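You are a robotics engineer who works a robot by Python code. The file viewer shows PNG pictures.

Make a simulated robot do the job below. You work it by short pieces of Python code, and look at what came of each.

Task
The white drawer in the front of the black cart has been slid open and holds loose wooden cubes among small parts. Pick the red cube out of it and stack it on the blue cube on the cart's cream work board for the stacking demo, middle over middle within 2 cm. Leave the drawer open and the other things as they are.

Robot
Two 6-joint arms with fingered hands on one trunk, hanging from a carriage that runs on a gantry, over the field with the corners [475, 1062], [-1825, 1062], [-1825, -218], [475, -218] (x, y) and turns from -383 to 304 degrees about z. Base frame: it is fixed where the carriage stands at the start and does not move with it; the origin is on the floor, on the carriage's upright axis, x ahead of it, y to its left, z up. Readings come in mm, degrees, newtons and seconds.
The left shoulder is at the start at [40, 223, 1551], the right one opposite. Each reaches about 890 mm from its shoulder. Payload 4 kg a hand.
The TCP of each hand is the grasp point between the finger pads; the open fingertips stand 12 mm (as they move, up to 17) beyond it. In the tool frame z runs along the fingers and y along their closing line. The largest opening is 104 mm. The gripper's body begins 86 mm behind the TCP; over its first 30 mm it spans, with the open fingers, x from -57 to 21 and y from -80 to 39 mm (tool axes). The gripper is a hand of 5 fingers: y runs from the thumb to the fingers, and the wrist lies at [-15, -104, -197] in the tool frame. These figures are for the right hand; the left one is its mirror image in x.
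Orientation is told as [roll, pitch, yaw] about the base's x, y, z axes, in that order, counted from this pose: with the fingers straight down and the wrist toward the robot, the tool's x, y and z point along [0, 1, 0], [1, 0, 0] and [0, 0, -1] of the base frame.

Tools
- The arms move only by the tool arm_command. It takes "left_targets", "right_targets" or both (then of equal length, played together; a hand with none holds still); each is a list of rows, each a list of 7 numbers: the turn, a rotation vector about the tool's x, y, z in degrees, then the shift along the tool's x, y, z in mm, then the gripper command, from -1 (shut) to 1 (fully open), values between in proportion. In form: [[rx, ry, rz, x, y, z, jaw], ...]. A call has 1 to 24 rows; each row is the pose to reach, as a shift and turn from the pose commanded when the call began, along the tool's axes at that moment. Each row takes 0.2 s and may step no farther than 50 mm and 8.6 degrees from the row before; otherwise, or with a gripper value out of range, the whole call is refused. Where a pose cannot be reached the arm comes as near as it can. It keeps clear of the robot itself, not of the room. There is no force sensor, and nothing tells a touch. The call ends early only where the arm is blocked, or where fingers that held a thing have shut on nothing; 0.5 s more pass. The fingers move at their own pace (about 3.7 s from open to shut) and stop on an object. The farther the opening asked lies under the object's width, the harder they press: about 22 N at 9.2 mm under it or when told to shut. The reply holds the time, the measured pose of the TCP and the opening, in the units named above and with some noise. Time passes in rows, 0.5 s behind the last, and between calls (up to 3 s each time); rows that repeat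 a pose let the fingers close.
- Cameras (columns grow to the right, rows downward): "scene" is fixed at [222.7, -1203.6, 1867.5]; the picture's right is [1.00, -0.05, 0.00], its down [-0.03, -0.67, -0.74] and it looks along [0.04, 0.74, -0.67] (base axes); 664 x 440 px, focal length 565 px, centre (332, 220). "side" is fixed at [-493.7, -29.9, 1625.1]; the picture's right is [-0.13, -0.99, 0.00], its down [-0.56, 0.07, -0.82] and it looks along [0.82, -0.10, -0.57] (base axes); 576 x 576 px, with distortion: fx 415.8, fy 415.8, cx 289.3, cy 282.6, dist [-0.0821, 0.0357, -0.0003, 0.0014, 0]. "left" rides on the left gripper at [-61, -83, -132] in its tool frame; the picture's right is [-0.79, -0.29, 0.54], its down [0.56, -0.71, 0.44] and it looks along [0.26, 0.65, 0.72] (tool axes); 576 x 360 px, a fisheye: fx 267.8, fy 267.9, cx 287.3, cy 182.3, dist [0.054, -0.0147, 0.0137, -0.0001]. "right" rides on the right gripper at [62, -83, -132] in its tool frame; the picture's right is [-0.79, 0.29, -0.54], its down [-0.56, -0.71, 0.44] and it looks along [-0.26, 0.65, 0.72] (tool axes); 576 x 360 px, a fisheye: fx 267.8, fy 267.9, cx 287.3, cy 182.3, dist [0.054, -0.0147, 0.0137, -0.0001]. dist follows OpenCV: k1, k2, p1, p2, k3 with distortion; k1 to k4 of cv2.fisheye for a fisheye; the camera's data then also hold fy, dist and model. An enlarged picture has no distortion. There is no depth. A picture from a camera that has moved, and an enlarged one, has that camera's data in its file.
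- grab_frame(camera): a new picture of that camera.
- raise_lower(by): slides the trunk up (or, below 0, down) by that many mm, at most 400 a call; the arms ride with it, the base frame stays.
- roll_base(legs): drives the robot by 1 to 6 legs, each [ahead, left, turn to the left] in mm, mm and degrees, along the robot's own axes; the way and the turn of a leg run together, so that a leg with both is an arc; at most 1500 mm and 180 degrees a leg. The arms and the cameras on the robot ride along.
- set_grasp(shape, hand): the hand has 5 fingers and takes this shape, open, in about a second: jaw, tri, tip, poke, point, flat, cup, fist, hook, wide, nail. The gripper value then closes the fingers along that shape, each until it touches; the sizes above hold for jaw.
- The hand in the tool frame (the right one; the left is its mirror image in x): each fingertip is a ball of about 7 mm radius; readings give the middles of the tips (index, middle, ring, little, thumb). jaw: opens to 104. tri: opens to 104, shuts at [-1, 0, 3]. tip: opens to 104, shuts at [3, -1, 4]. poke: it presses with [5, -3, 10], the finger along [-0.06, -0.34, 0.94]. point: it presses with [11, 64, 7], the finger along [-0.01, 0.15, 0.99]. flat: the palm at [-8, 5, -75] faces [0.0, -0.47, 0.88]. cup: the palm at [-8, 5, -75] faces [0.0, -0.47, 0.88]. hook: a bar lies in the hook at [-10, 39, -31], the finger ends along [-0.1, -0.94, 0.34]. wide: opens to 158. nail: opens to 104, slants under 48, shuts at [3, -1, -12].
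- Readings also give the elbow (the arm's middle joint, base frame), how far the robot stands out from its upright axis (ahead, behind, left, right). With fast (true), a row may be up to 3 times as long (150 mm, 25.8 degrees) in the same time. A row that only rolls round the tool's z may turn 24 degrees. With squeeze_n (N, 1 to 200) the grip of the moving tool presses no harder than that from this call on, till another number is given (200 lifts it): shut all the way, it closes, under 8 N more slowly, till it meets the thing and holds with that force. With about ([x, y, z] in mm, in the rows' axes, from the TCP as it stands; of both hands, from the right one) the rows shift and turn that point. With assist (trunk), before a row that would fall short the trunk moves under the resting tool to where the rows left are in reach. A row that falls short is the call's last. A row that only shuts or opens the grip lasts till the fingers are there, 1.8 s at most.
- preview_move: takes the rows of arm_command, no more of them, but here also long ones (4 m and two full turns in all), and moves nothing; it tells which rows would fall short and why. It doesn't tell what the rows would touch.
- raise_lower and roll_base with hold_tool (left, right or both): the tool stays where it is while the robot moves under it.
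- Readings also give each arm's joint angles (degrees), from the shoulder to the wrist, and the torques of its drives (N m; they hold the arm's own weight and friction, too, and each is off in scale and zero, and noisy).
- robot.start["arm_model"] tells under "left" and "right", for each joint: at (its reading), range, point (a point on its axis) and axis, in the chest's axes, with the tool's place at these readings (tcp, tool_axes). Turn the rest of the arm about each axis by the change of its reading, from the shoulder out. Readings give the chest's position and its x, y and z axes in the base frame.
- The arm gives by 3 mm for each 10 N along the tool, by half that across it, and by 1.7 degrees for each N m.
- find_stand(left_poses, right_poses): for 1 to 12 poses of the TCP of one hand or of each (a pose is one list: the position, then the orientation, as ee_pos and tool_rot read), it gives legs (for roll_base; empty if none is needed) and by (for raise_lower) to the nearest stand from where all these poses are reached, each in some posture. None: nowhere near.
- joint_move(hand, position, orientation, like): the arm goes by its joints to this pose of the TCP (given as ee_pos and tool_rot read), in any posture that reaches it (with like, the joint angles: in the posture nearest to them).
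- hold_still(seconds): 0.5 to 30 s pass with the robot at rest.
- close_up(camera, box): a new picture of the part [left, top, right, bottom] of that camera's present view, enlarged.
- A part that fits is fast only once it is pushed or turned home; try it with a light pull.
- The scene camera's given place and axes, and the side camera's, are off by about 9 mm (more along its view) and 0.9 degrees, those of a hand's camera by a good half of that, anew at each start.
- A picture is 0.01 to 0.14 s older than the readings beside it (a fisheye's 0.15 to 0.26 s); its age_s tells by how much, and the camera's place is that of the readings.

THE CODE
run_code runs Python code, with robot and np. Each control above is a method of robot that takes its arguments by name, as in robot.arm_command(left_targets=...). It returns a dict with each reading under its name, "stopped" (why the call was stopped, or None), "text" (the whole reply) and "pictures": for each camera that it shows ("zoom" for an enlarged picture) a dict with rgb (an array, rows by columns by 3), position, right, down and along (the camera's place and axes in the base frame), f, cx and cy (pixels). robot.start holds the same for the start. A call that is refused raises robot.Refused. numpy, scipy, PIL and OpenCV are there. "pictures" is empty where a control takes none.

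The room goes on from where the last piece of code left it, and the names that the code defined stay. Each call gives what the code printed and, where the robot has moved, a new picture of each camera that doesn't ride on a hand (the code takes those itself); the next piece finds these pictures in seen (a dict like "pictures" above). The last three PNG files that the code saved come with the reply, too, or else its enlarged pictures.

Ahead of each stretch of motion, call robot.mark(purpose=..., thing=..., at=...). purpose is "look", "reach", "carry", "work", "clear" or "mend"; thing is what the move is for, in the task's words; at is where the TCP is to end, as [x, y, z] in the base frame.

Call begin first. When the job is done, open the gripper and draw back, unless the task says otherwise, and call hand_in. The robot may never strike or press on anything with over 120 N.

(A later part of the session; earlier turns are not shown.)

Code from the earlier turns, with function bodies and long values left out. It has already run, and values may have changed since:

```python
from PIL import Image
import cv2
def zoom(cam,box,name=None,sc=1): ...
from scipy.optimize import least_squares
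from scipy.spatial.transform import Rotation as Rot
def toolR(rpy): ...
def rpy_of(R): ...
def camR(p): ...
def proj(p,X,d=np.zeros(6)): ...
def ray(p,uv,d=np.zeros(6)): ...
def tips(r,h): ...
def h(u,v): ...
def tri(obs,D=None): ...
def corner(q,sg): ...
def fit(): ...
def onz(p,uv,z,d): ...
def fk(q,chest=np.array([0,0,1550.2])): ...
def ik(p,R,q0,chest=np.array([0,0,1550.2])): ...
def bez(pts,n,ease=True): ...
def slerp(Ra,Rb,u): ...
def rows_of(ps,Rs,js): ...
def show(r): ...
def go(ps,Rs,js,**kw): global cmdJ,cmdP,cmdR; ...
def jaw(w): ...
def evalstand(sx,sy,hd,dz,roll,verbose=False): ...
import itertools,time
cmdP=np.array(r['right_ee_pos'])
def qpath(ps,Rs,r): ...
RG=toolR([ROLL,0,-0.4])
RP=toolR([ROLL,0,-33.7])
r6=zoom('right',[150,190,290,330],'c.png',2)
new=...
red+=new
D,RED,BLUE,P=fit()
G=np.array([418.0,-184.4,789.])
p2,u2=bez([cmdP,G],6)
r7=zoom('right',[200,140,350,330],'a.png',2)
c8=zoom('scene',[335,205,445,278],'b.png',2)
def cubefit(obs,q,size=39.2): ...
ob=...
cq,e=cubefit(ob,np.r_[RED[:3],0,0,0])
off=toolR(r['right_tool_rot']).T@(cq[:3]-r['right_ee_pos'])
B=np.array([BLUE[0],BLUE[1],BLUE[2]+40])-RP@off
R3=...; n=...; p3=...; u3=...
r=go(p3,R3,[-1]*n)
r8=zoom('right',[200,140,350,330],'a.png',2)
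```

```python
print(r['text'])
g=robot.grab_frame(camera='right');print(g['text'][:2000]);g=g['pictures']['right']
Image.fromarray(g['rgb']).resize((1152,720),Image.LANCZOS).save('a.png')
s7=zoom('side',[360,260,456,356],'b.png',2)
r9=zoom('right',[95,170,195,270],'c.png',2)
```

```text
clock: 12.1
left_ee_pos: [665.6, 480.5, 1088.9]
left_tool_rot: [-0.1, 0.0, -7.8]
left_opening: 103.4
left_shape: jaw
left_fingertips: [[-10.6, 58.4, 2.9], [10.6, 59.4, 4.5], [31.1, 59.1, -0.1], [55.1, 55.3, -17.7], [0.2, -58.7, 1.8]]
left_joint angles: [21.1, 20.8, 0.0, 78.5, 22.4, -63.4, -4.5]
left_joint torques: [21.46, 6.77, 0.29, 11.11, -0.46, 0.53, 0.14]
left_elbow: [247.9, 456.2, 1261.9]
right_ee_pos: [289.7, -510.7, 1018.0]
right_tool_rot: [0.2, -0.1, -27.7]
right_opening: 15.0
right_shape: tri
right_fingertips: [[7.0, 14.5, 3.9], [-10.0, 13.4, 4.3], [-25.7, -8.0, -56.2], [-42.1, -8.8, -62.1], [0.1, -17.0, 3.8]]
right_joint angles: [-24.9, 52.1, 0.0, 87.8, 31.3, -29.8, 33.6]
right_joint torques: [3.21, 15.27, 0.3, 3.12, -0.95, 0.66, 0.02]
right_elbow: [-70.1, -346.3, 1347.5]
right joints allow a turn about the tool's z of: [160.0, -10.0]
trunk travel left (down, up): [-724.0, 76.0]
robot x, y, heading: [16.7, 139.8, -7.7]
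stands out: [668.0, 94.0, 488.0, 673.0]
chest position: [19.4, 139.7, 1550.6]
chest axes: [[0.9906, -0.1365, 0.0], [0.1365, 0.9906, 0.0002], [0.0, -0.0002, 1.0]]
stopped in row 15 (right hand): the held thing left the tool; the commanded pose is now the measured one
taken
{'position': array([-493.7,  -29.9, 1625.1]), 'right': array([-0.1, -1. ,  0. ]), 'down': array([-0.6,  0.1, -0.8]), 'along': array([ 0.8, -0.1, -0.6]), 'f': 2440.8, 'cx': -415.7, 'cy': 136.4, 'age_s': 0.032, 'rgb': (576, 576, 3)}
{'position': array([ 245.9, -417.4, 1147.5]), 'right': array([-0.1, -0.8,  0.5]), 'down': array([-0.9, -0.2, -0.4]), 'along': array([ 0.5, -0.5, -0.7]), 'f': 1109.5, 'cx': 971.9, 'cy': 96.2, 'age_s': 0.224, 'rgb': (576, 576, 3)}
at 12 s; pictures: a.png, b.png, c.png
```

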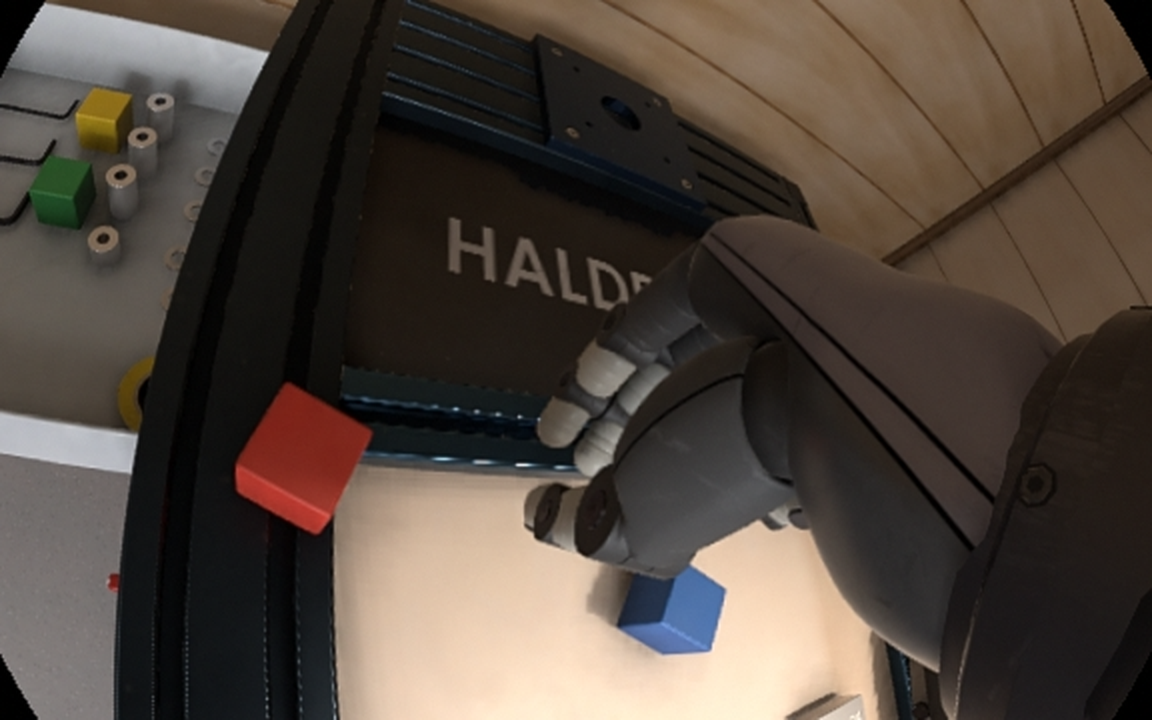

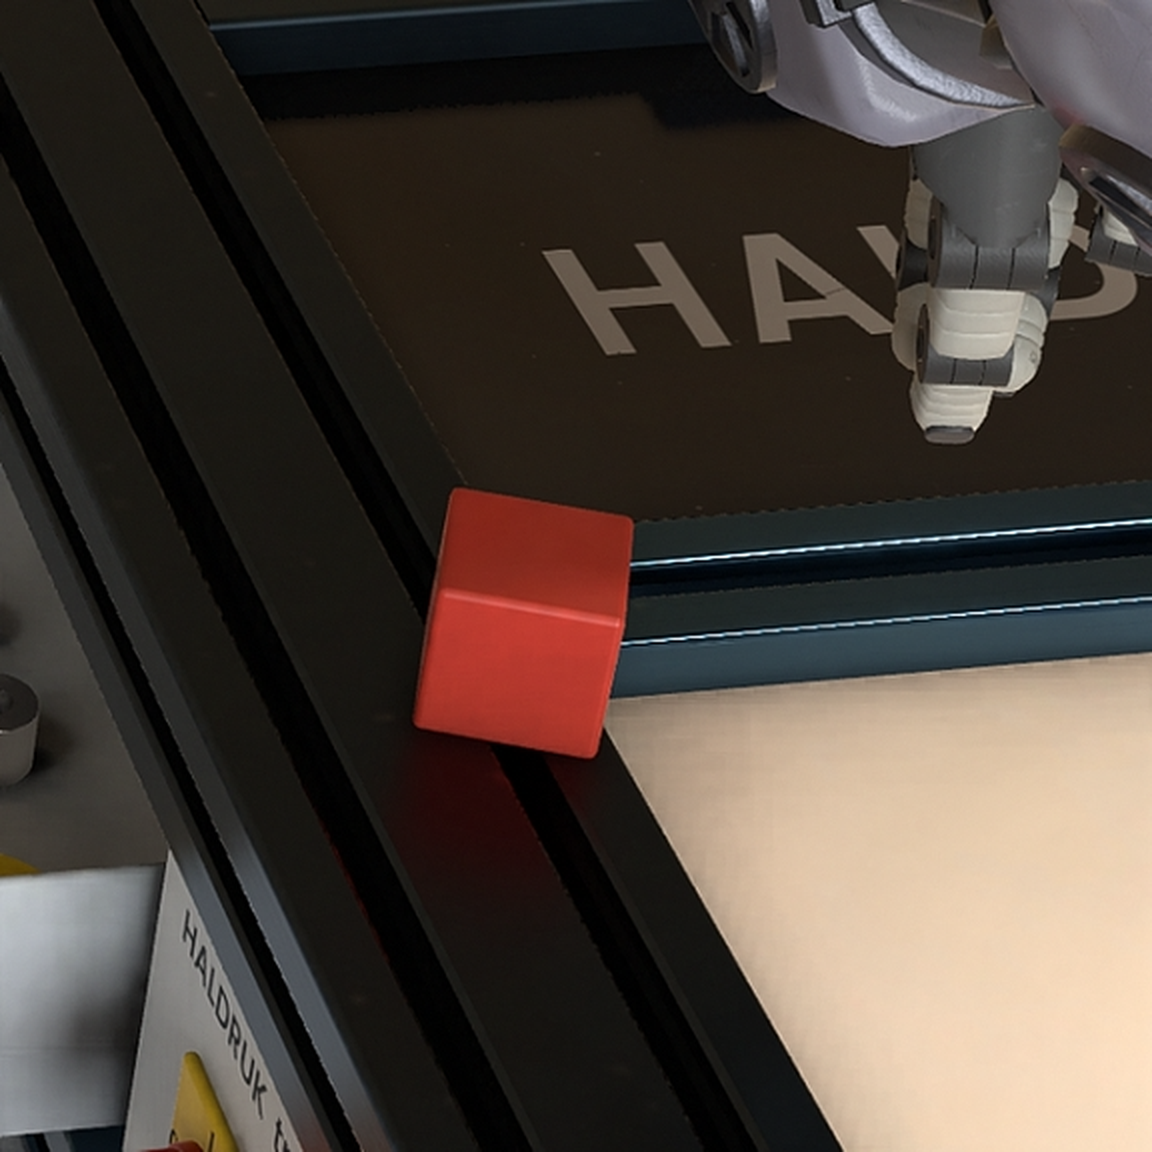

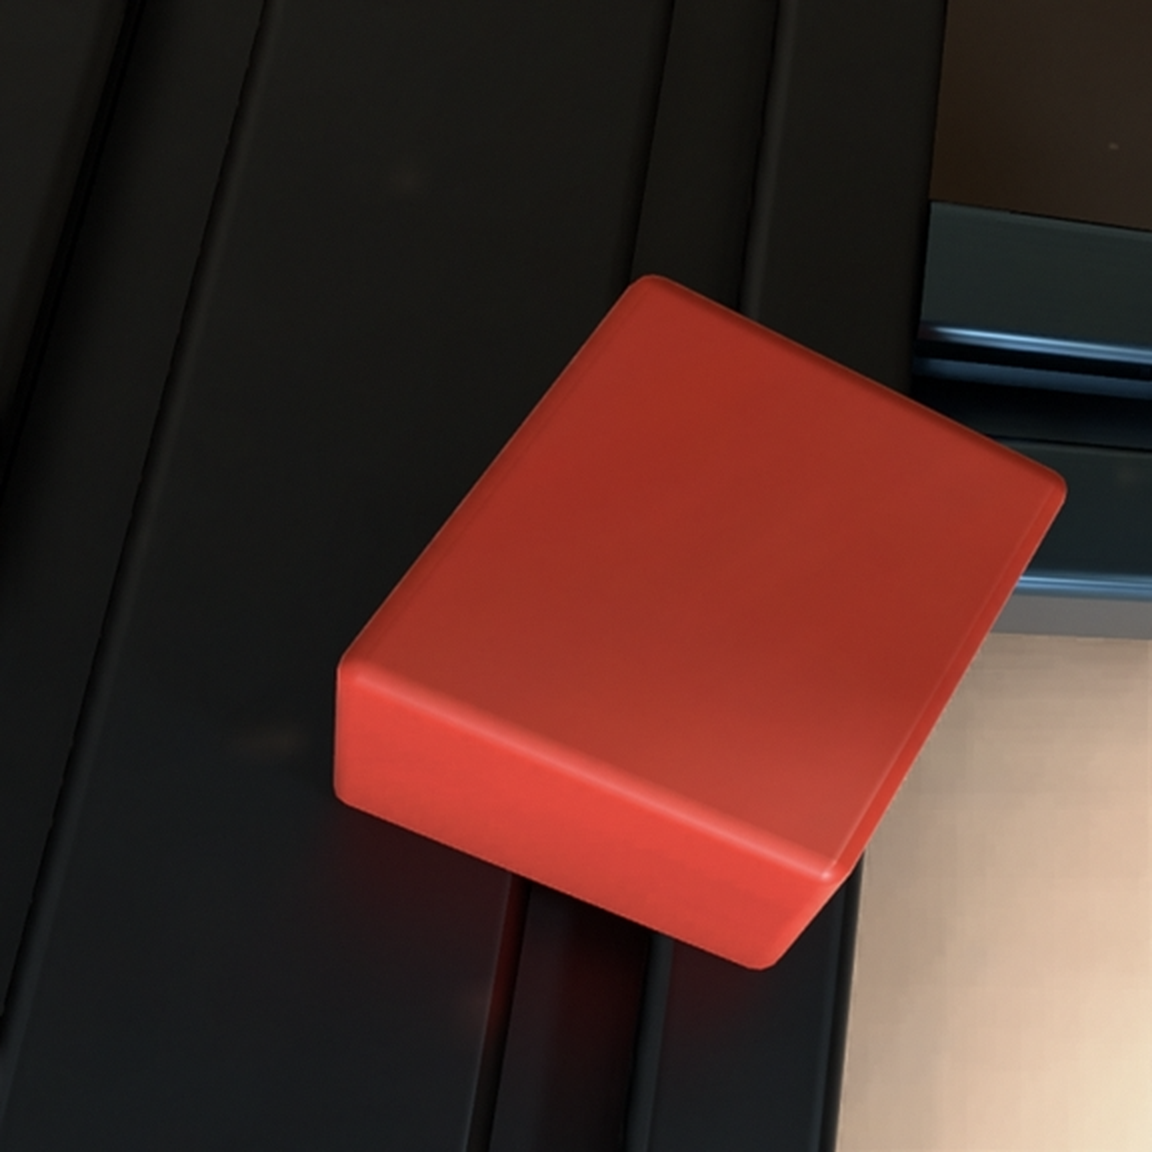

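```python
rstop=r
ob=[(1,s7,h(453,486),(1,1,1)),(1,s7,h(636,518),(1,-1,1)),(1,s7,h(621,622),(-1,-1,1)),(1,s7,h(438,591),(-1,1,1)),(1,s7,h(413,726),(-1,1,-1)),(1,s7,h(597,760),(-1,-1,-1)),
(2,r9,h(646,268),(1,1,1)),(2,r9,h(1074,482),(1,-1,1)),(2,r9,h(833,882),(-1,-1,1)),(2,r9,h(335,667),(-1,1,1)),(2,r9,h(333,798),(-1,1,-1)),(2,r9,h(768,975),(-1,-1,-1))]
cq2,e=cubefit(ob,[313,-435,936,0,0,-25]);print(cq2,e)
print(cubefit(ob[:6],cq2),cubefit(ob[6:],cq2))
for uv,sg in [((913,1003),(-1,1,1)),((1072,1115),(-1,-1,1)),((1104,905),(1,-1,1)),((777,1017),(-1,1,-1))]:
    print(uv,proj(r8,corner(np.r_[BLUE[:3],BLUE[3]-90,BLUE[4]],sg),D[2])*2)
rg={'right_ee_pos':[418.9,-185.7,788.1],'right_tool_rot':[0.2,-0.3,-0.6],'right_fingertips':[[8.0,21.3,3.8],[-9.9,22.7,4.2],[-26.7,-7.3,-60.9],[-42.4,-9.0,-66.4],[-0.1,-27.9,3.3]]}
def overlay(p,c,rr,cqs,name,crop,sc=4,gam=.55):
    im=(255*(p['rgb']/255.)**gam).astype(np.uint8);im=cv2.resize(im,None,fx=sc,fy=sc,interpolation=cv2.INTER_CUBIC)
    for X in tips(rr,'right')[[0,1,4]]:
        u=proj(p,X,D[c])*sc;rad=7*p['f']*sc/((X-p['position'])@p['along']);cv2.circle(im,tuple(int(v) for v in u),int(rad),(0,255,0),1)
    for x in cqs:
        S=list(itertools.product((-1,1),repeat=3));U={sg:proj(p,x[:3]+Rot.from_euler('xyz',x[3:],degrees=True).apply(np.array(sg)*20.),D[c])*sc for sg in S}
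        for a in S:
            for b in S:
                if np.abs(np.subtract(a,b)).sum()==2: cv2.line(im,tuple(int(v) for v in U[a]),tuple(int(v) for v in U[b]),(0,255,255),1)
    Image.fromarray(im).crop([v*sc for v in crop]).save(name)
overlay(c8,0,rg,[cq],'a.png',(190,180,490,400))
overlay(r7,2,rg,[cq],'b.png',(140,50,480,470),3)
```

```text
[ 310.9 -435.   936.6   -0.8   -0.4  -24.6] 0.6653466041209739
(array([ 314.8, -437.2,  933.3,   -0.8,   -0.4,  -24.8]), np.float64(0.4894185698086366)) (array([ 312. , -435. ,  932.7,   -0.8,   -0.1,  -24.5]), np.float64(0.21786224268913973))
(913, 1003) [919.1 990. ]
(1072, 1115) [1080.3 1105.3]
(1104, 905) [1114.   894.9]
(777, 1017) [ 782.6 1004.3]
at 12 s; pictures: a.png, b.png
```

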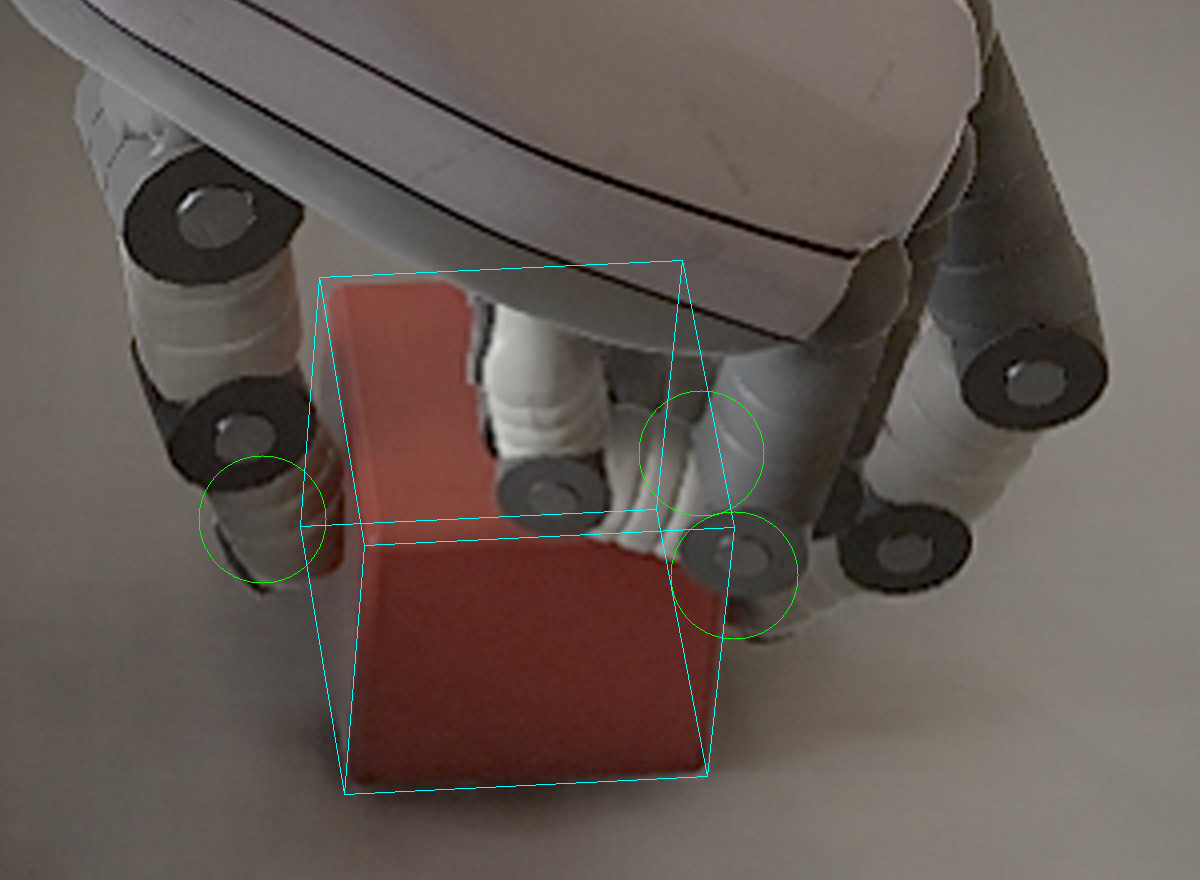

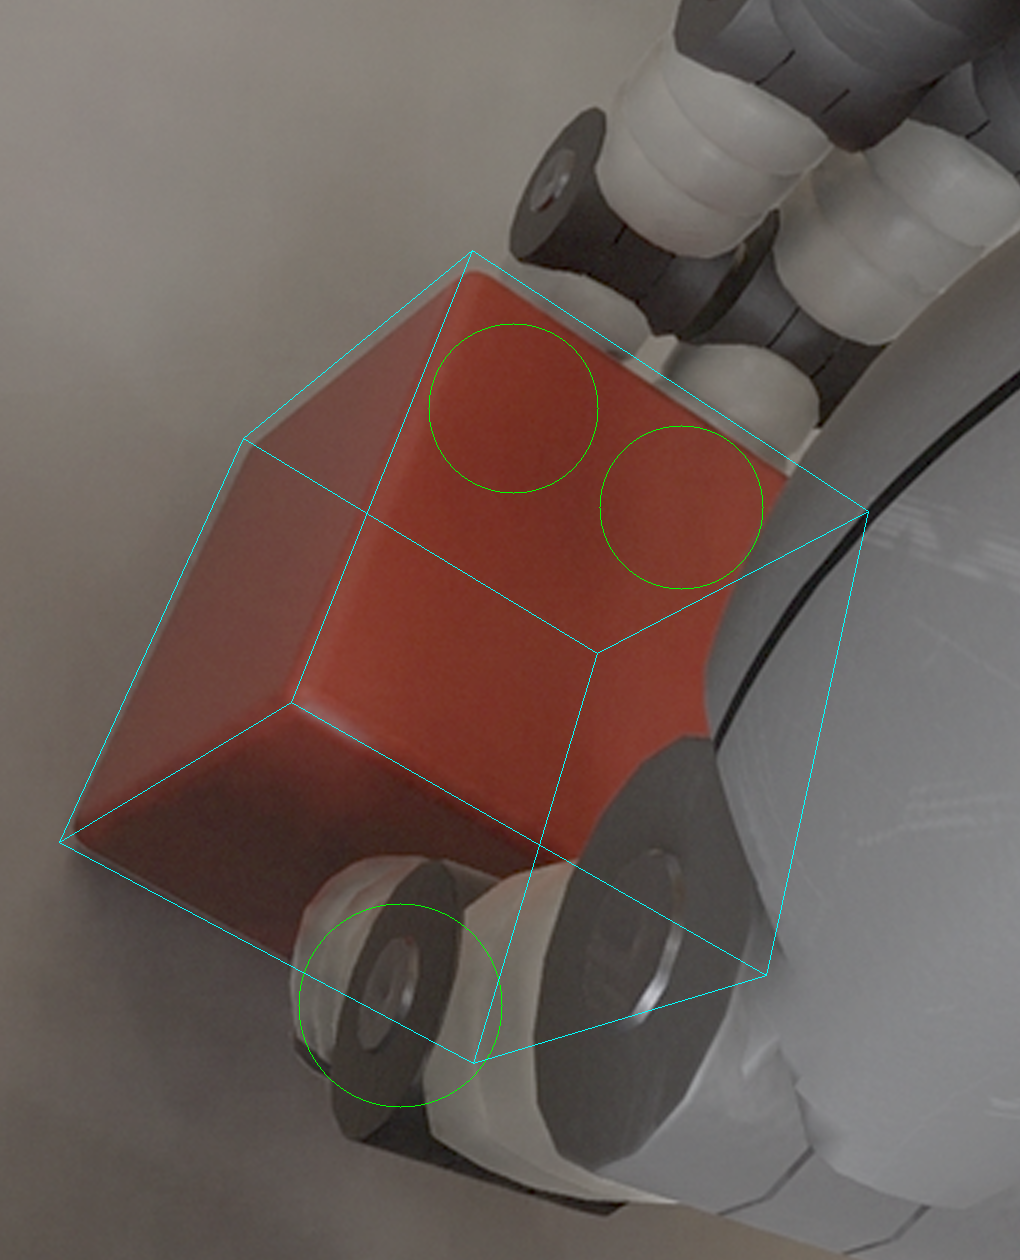

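```python
cmdP=np.array(rstop['right_ee_pos']);cmdR=toolR(rstop['right_tool_rot'])
G2=np.array([311.0,-434.8,935.]);RG2=toolR([0,0,-24.6])
robot.mark(purpose='mend',thing='red cube',at=[float(v) for v in G2])
pa,ua=bez([cmdP,G2+[-3,-10,83],G2+[0,0,75],G2+[0,0,50],G2],15)
Ra=slerp(cmdR,RG2,ua*2)
print(pa)
pv=robot.preview_move(right_targets=rows_of(pa,Ra,[jaw(66)]*15))['text'];print(pv)
assert 'every row is in reach' in pv
k=np.argmax(pa[:,2]<975);assert k>=9 and np.linalg.norm(pa[k,:2]-G2[:2])<3
r=go([*pa,G2],[*Ra,RG2],[jaw(66)]*15+[-1],squeeze_n=20)
r10=zoom('right',[200,140,350,330],'a.png',2)
c10=zoom('scene',[305,255,415,328],'b.png',2)
s8=zoom('side',[360,260,456,356],'c.png',2)
```

```text
[[ 290.2 -508.9 1018. ]
 [ 291.6 -504.  1018. ]
 [ 293.7 -496.3 1017.8]
 [ 296.4 -486.5 1017.4]
 [ 299.7 -474.9 1016.5]
 [ 303.2 -462.3 1014.3]
 [ 306.7 -449.7 1009.2]
 [ 309.4 -440.5  998.8]
 [ 310.5 -436.6  985.4]
 [ 310.8 -435.3  972.2]
 [ 311.  -434.9  960.2]
 [ 311.  -434.8  949.9]
 [ 311.  -434.8  942. ]
 [ 311.  -434.8  936.8]
 [ 311.  -434.8  935. ]]
every row is in reach
right fingertips at the last pose, as now bent (base frame): [[324.0, -433.0, 930.0], [316.0, -447.0, 930.0], [295.0, -455.0, 990.0], [287.0, -469.0, 996.0], [303.0, -430.0, 931.0]]
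stopped None
clock 17.9
right_ee_pos [313.1, -432.7, 933.9]
right_tool_rot [0.1, 0.1, -24.5]
right_opening 32.6
right_fingertips [[8.5, 22.4, 4.3], [-9.7, 22.8, 4.4], [-25.7, -7.0, -61.0], [-41.4, -8.6, -67.1], [0.4, -25.8, 2.9]]
right_joint angles [-15.0, 32.4, 0.0, 80.4, 21.4, -31.1, 19.9]
right_joint torques [4.29, 12.03, 0.49, 4.98, -0.95, 0.84, 0.0]
chest position [19.4, 139.6, 1550.6]
clock: 17.9
left_ee_pos: [665.5, 480.2, 1088.8]
left_tool_rot: [-0.1, 0.0, -7.8]
left_opening: 103.4
left_shape: jaw
left_fingertips: [[-10.6, 58.4, 2.9], [10.6, 59.4, 4.5], [31.1, 59.1, -0.1], [55.1, 55.3, -17.7], [0.2, -58.7, 1.8]]
left_joint angles: [21.1, 20.8, 0.0, 78.5, 22.4, -63.5, -4.5]
left
{'position': array([ 262.8, -344.3, 1065.4]), 'right': array([-0.1, -0.8,  0.5]), 'down': array([-0.9, -0.2, -0.4]), 'along': array([ 0.5, -0.5, -0.7]), 'f': 730.0, 'cx': 327.4, 'cy': 119.6, 'age_s': 0.215, 'rgb': (576, 576, 3)}
{'position': array([  222.7, -1203.6,  1867.5]), 'right': array([ 1., -0.,  0.]), 'down': array([-0. , -0.7, -0.7]), 'along': array([ 0. ,  0.7, -0.7]), 'f': 3405.9, 'cx': 163.2, 'cy': -211.0, 'age_s': 0.021, 'rgb': (440, 664, 3)}
{'position': array([-493.7,  -29.9, 1625.1]), 'right': array([-0.1, -1. ,  0. ]), 'down': array([-0.6,  0.1, -0.8]), 'along': array([ 0.8, -0.1, -0.6]), 'f': 2440.8, 'cx': -415.7, 'cy': 136.4, 'age_s': 0.056, 'rgb': (576, 576, 3)}
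at 18 s; pictures: scene, side, a.png, b.png, c.png
```

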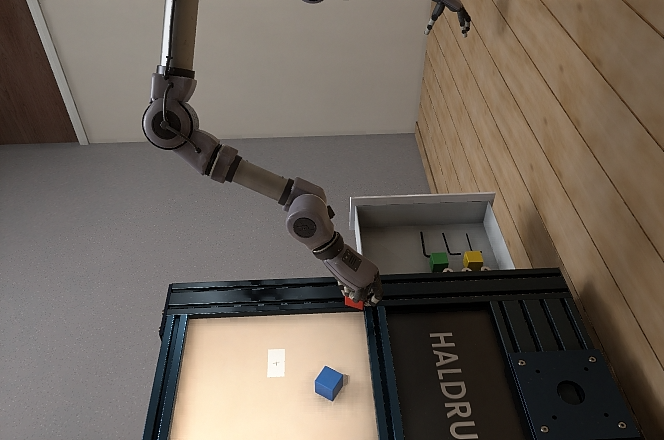

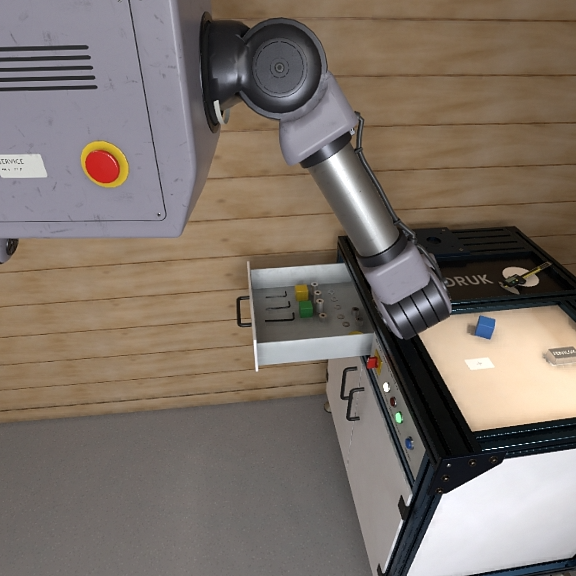

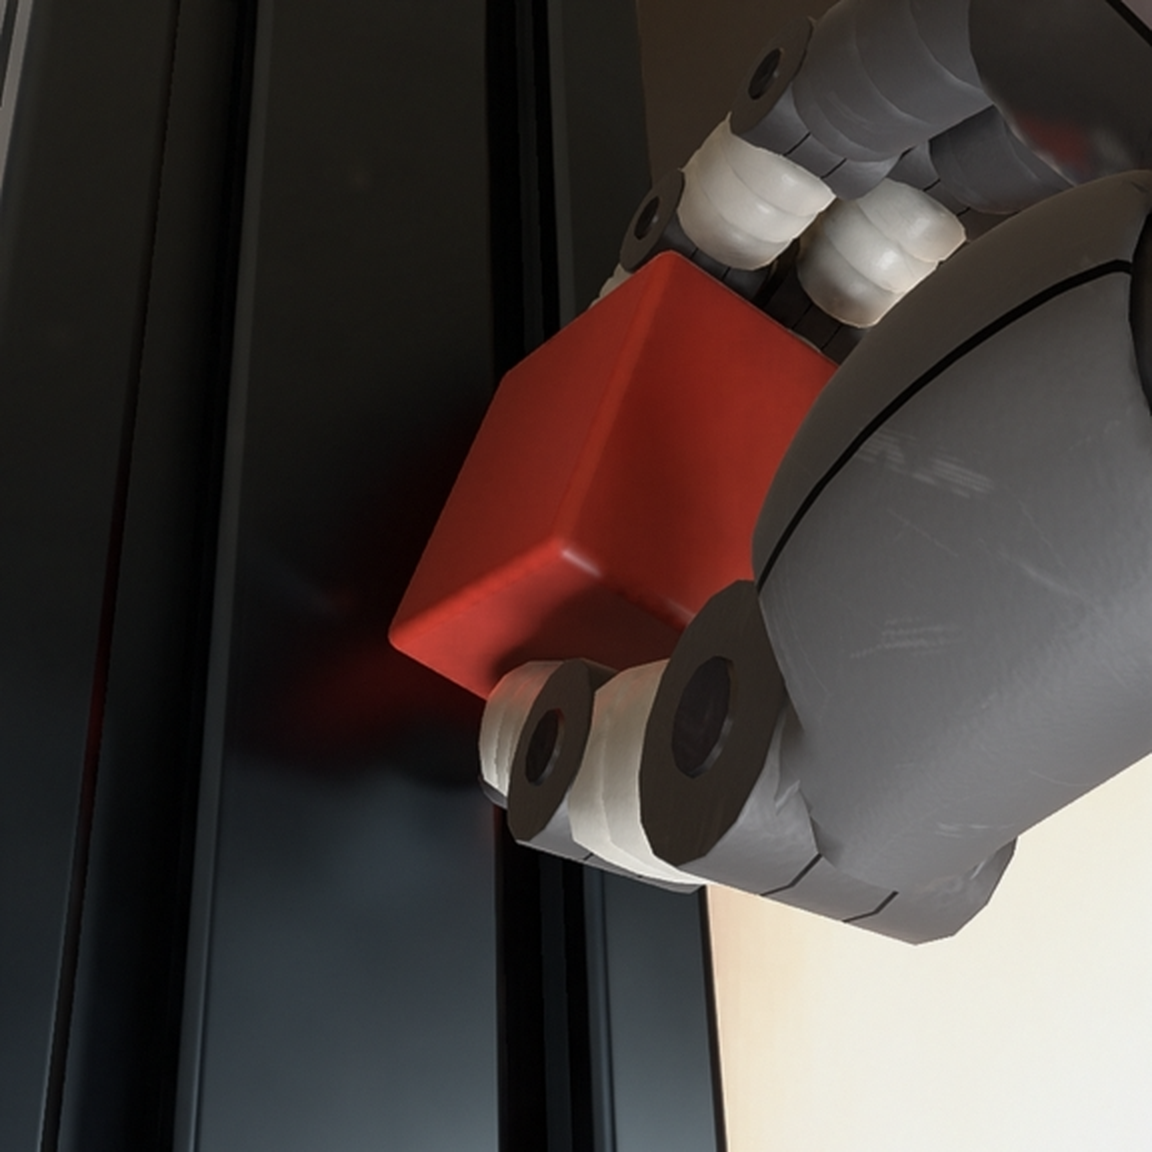

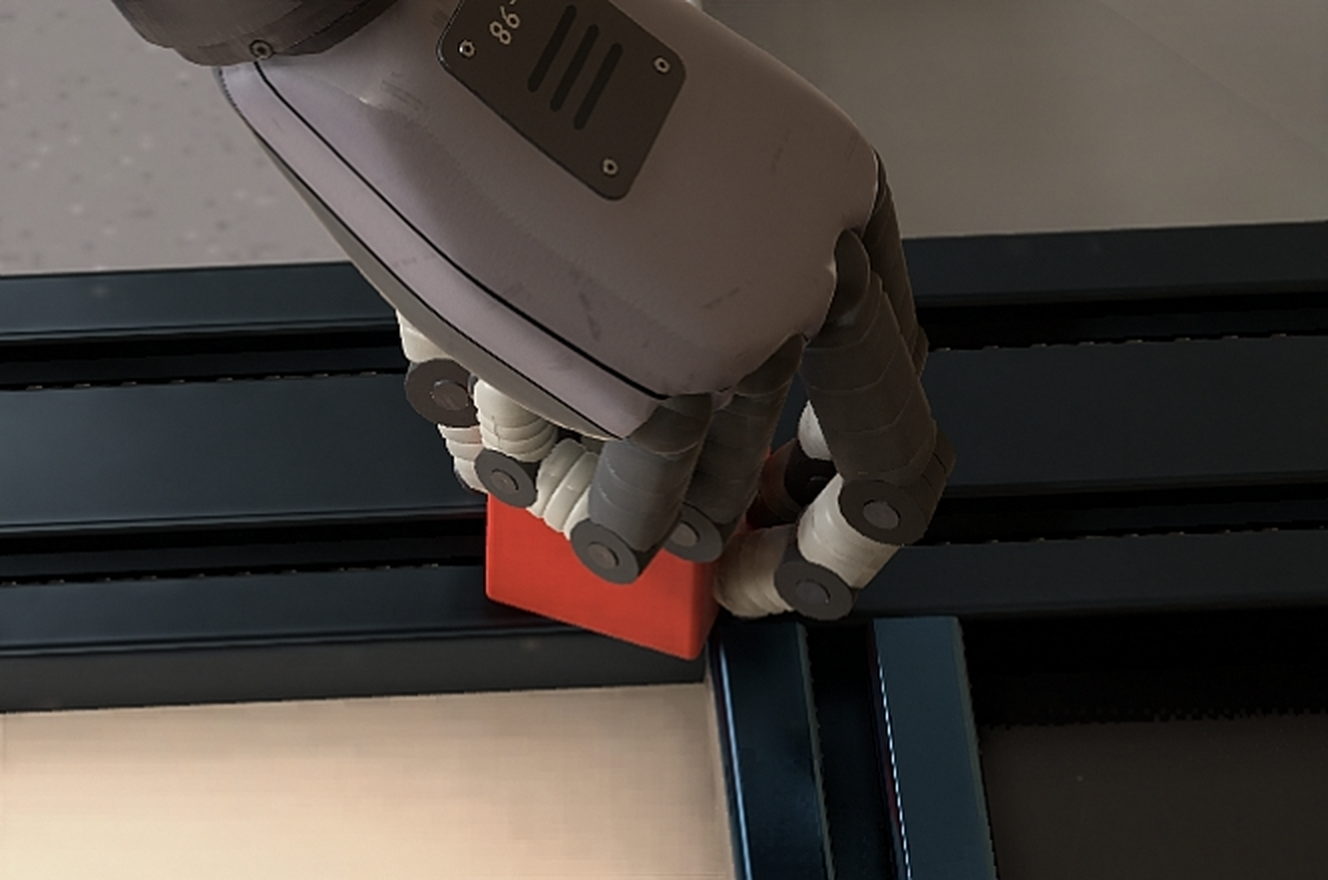

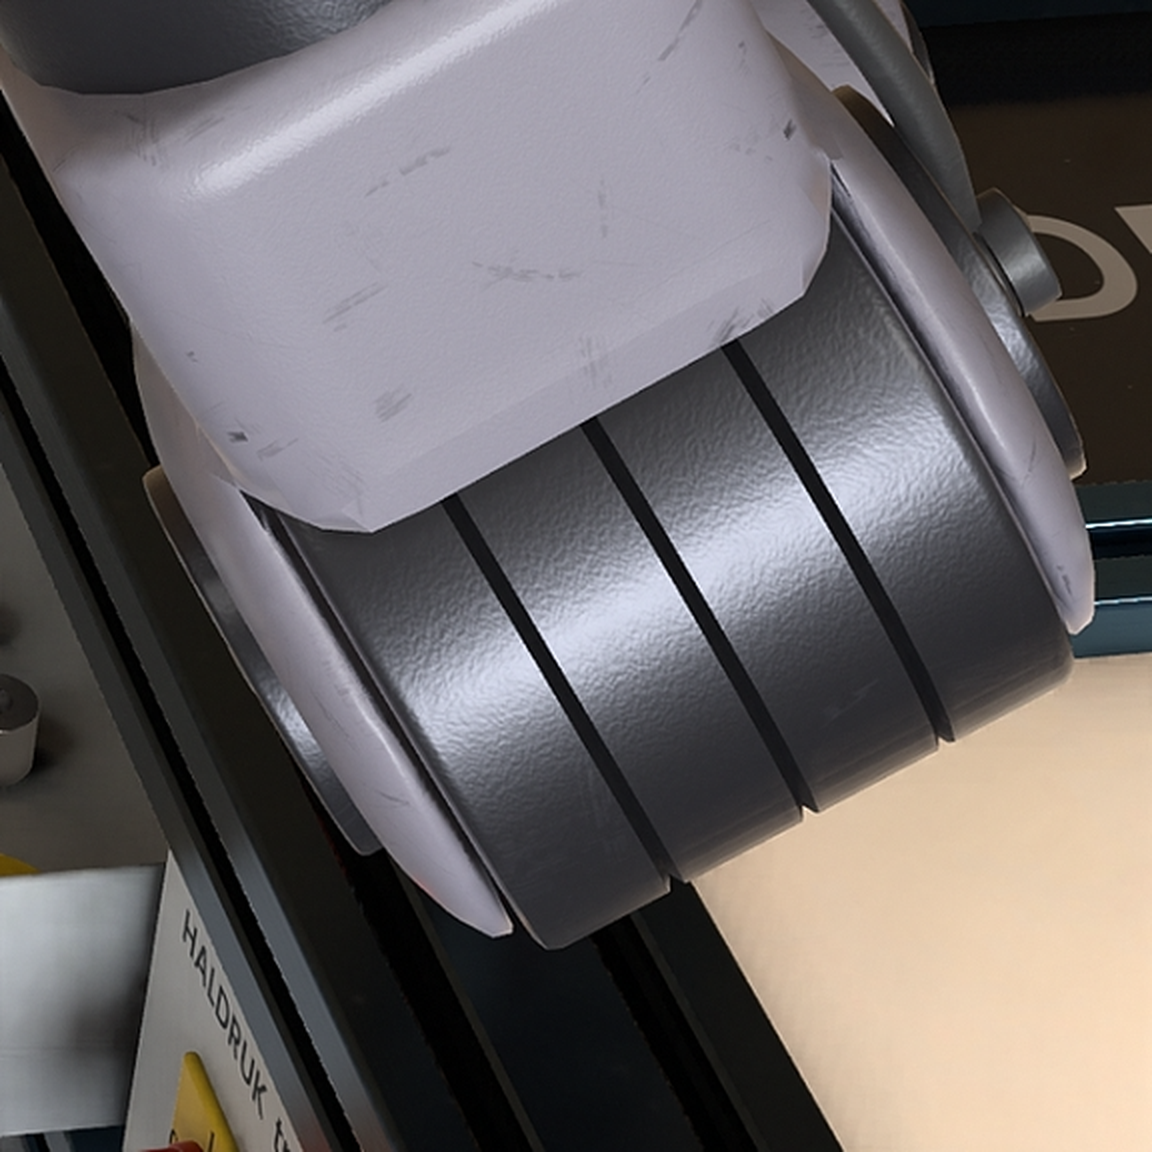

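```python
ob=[(2,r10,h(667,245),(1,1,1)),(2,r10,h(560,545),(-1,1,1)),(2,r10,h(384,641),(-1,1,-1)),(2,r10,h(504,374),(1,1,-1)),(0,c10,h(485,597),(-1,-1,-1)),(0,c10,h(696,661),(1,-1,-1))]
cq3,e=cubefit(ob,cq2);print(cq3,e)
off=toolR(r['right_tool_rot']).T@(cq3[:3]-r['right_ee_pos']);print('in tool',off)
B=np.array([BLUE[0],BLUE[1],BLUE[2]+40])-RP@off;print(B)
robot.mark(purpose='carry',thing='red cube onto the blue cube',at=[float(v) for v in B])
pb,ub=bez([cmdP,cmdP+[0,0,35]],5)
r=go(pb,[RG2]*5,[-1]*5)
r11=zoom('right',[200,140,350,330],'a.png',2)
c11=zoom('scene',[305,245,415,318],'b.png',2)
```

```text
[ 312.  -435.6  935.7    0.5   -0.   -23.7] 0.440004582081823
in tool [-3.1  0.2 -1.8]
[ 244.7 -631.   957.8]
stopped None
clock 19.3
right_ee_pos [312.7, -434.1, 968.7]
right_tool_rot [0.1, 0.1, -24.5]
right_opening 32.3
right_fingertips [[8.5, 22.4, 4.3], [-9.5, 24.4, 4.2], [-26.3, -5.4, -66.4], [-43.3, -7.4, -70.2], [0.4, -25.8, 2.9]]
right_joint angles [-18.8, 36.7, 0.0, 88.2, 20.8, -34.9, 25.9]
right_joint torques [3.79, 12.95, 0.24, 4.62, -0.92, 0.93, -0.06]
chest position [19.4, 139.5, 1550.6]
clock: 19.3
left_ee_pos: [665.5, 480.1, 1088.7]
left_tool_rot: [-0.1, 0.0, -7.8]
left_opening: 103.4
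left_shape: jaw
left_fingertips: [[-10.6, 58.4, 2.9], [10.6, 59.4, 4.5], [31.1, 59.1, -0.1], [55.1, 55.3, -17.7], [0.2, -58.7, 1.8]]
left_joint angles: [21.1, 20.8, 0.0, 78.5, 22.4, -63.5, -4.5]
left
{'position': array([ 263.4, -345.4, 1101.7]), 'right': array([-0.1, -0.8,  0.5]), 'down': array([-0.9, -0.2, -0.4]), 'along': array([ 0.5, -0.5, -0.7]), 'f': 730.0, 'cx': 327.4, 'cy': 119.6, 'age_s': 0.242, 'rgb': (576, 576, 3)}
{'position': array([  222.7, -1203.6,  1867.5]), 'right': array([ 1., -0.,  0.]), 'down': array([-0. , -0.7, -0.7]), 'along': array([ 0. ,  0.7, -0.7]), 'f': 3405.9, 'cx': 163.2, 'cy': -150.7, 'age_s': 0.048, 'rgb': (440, 664, 3)}
at 19 s; pictures: scene, side, a.png, b.png
```

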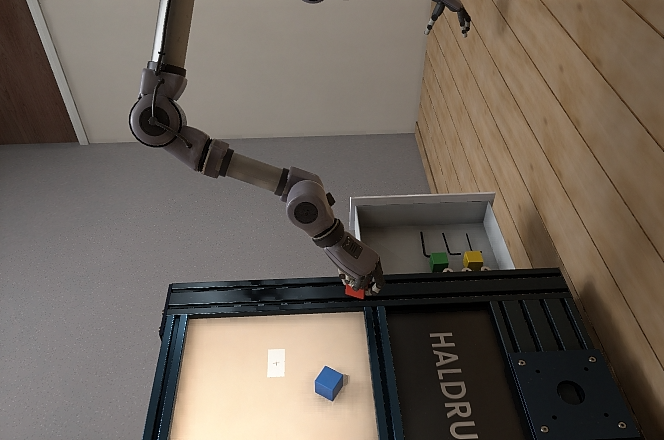

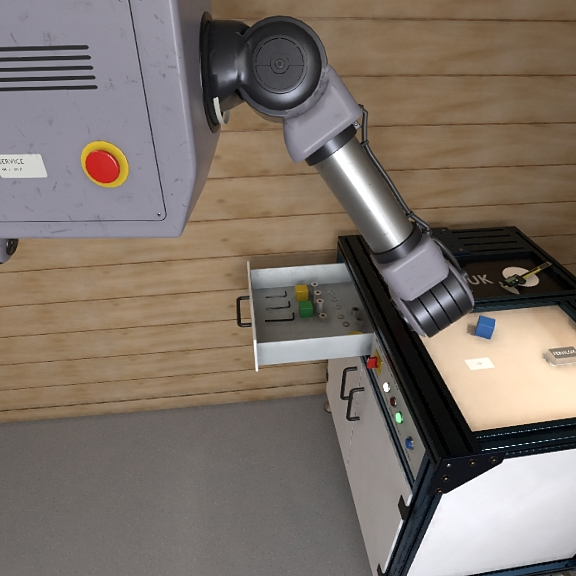

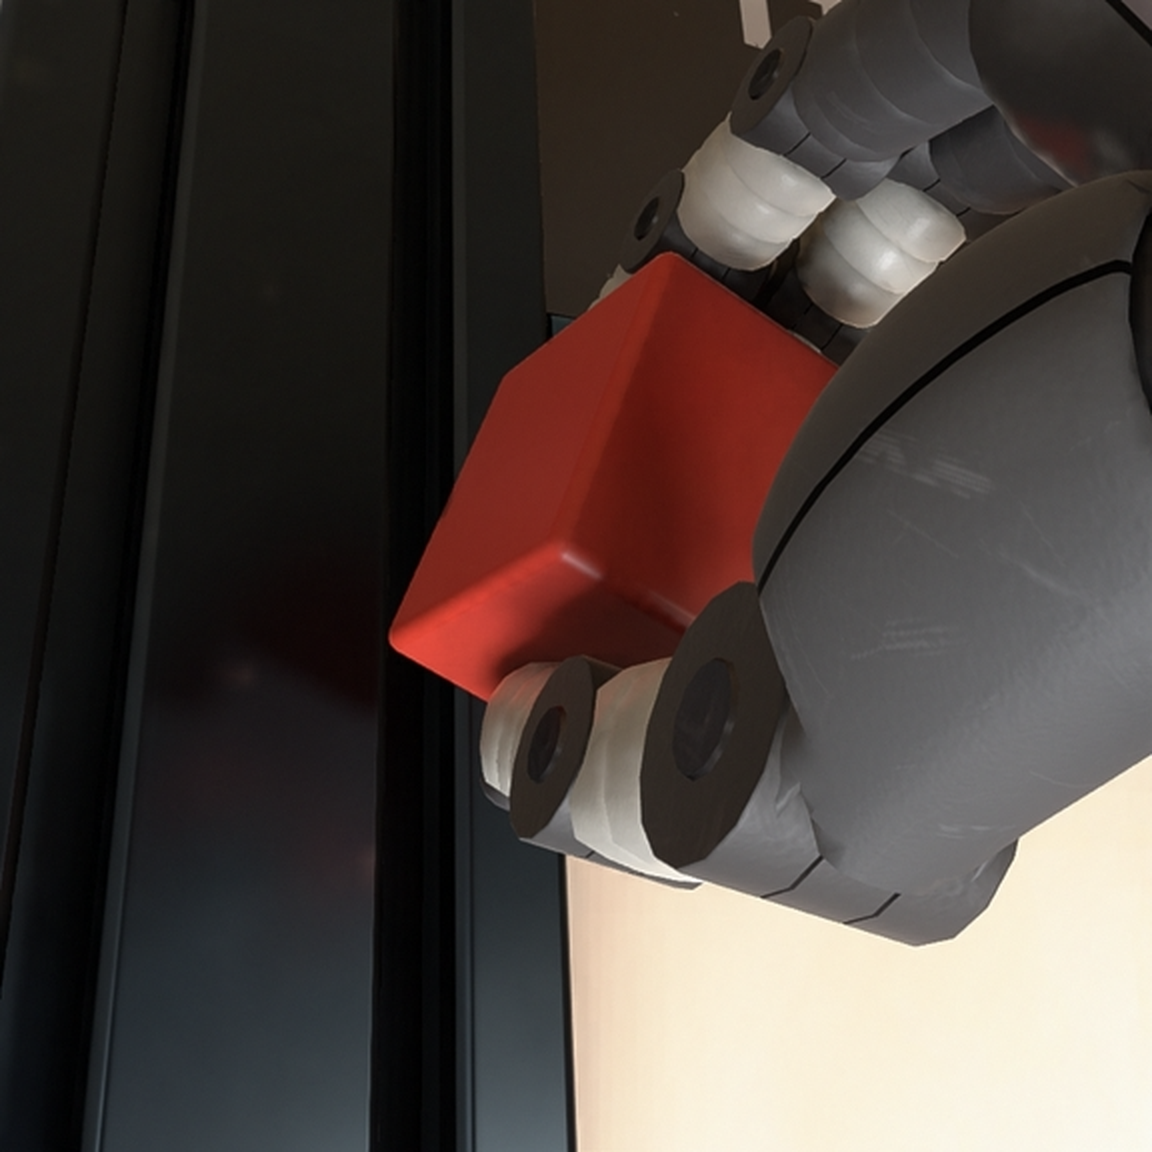

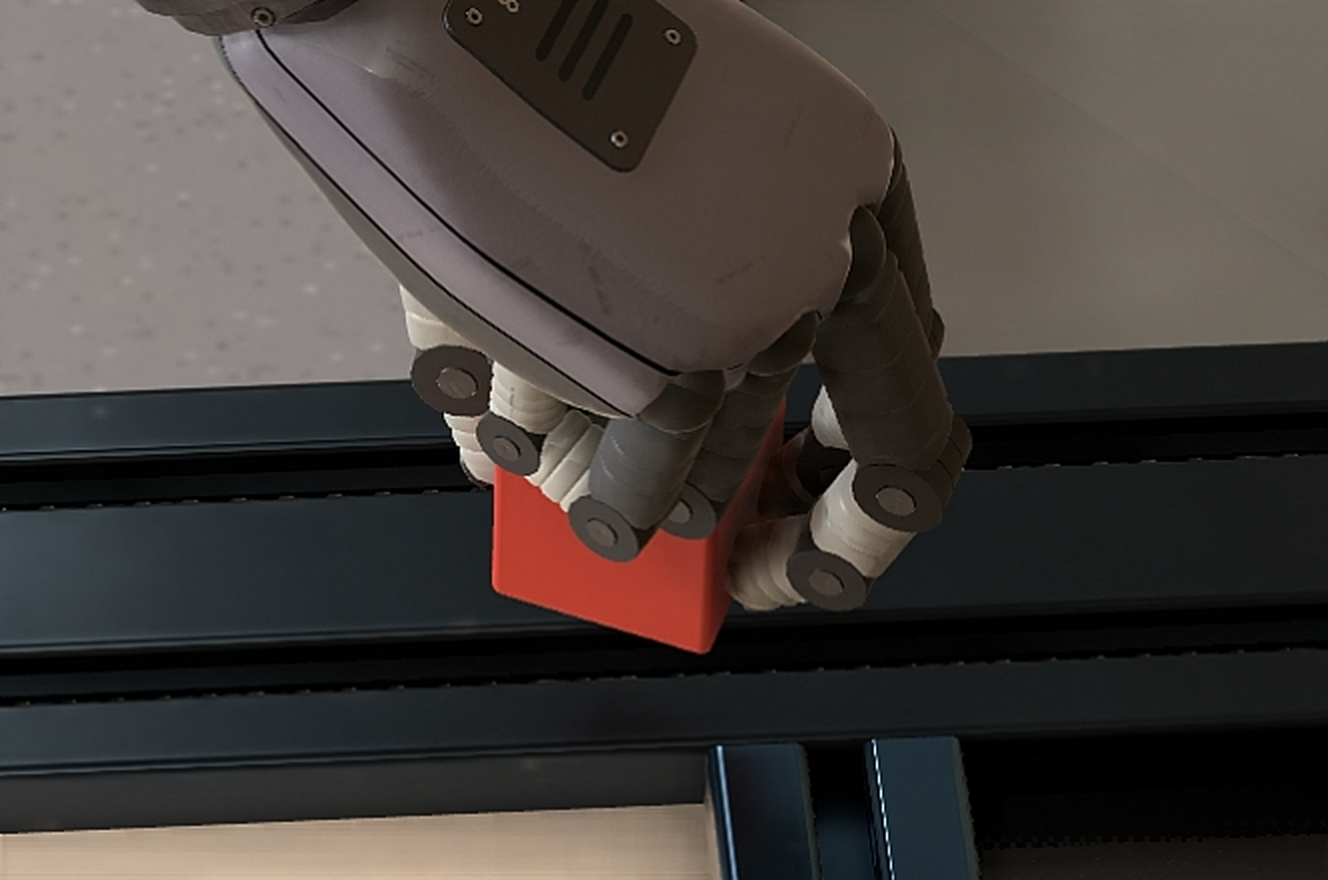

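```python
bias=np.array(r['right_ee_pos'])-cmdP;print(bias)
RP=toolR([0,0,-34.5]);Bc=B-bias
pc,uc=bez([cmdP,cmdP+[-15,-45,20],Bc+[8,25,35],Bc+[0,0,13]],12)
r=go(pc,slerp(cmdR,RP,uc*1.1),[-1]*12)
r12=zoom('right',[200,140,350,330],'a.png',2)
c12=zoom('scene',[275,335,385,408],'b.png',2)
s9=zoom('side',[440,270,536,366],'c.png',2)
```

```text
[ 1.7  0.7 -1.3]
stopped None
clock 22.1
right_ee_pos [245.0, -631.2, 973.0]
right_tool_rot [-0.2, 0.2, -34.4]
right_opening 32.3
right_fingertips [[8.5, 22.4, 4.3], [-10.4, 23.7, 4.4], [-26.3, -5.4, -66.4], [-43.3, -7.4, -70.2], [0.4, -25.8, 2.9]]
right_joint angles [-6.4, 50.5, 0.0, 54.3, 64.7, -26.0, -7.8]
right_joint torques [5.14, 19.51, 0.44, 2.07, -0.69, 0.94, -0.05]
chest position [19.4, 139.6, 1550.6]
clock: 22.1
left_ee_pos: [665.5, 480.1, 1088.7]
left_tool_rot: [-0.1, 0.0, -7.8]
left_opening: 103.4
left_shape: jaw
left_fingertips: [[-10.6, 58.4, 2.9], [10.6, 59.4, 4.5], [31.1, 59.1, -0.1], [55.1, 55.3, -17.7], [0.2, -58.7, 1.8]]
left_joint angles: [21.1, 20.8, 0.0, 78.5, 22.4, -63.4, -4.5]
left
{'position': array([ 211.1, -535.4, 1103.9]), 'right': array([-0.2, -0.8,  0.5]), 'down': array([-0.9, -0.1, -0.4]), 'along': array([ 0.4, -0.6, -0.7]), 'f': 730.0, 'cx': 327.4, 'cy': 119.6, 'age_s': 0.229, 'rgb': (576, 576, 3)}
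{'position': array([  222.7, -1203.6,  1867.5]), 'right': array([ 1., -0.,  0.]), 'down': array([-0. , -0.7, -0.7]), 'along': array([ 0. ,  0.7, -0.7]), 'f': 3405.9, 'cx': 344.1, 'cy': -693.2, 'age_s': 0.035, 'rgb': (440, 664, 3)}
{'position': array([-493.7,  -29.9, 1625.1]), 'right': array([-0.1, -1. ,  0. ]), 'down': array([-0.6,  0.1, -0.8]), 'along': array([ 0.8, -0.1, -0.6]), 'f': 2369.6, 'cx': -866.8, 'cy': 80.2, 'age_s': 0.037, 'rgb': (576, 576, 3)}
at 22 s; pictures: scene, side, a.png, b.png, c.png
```

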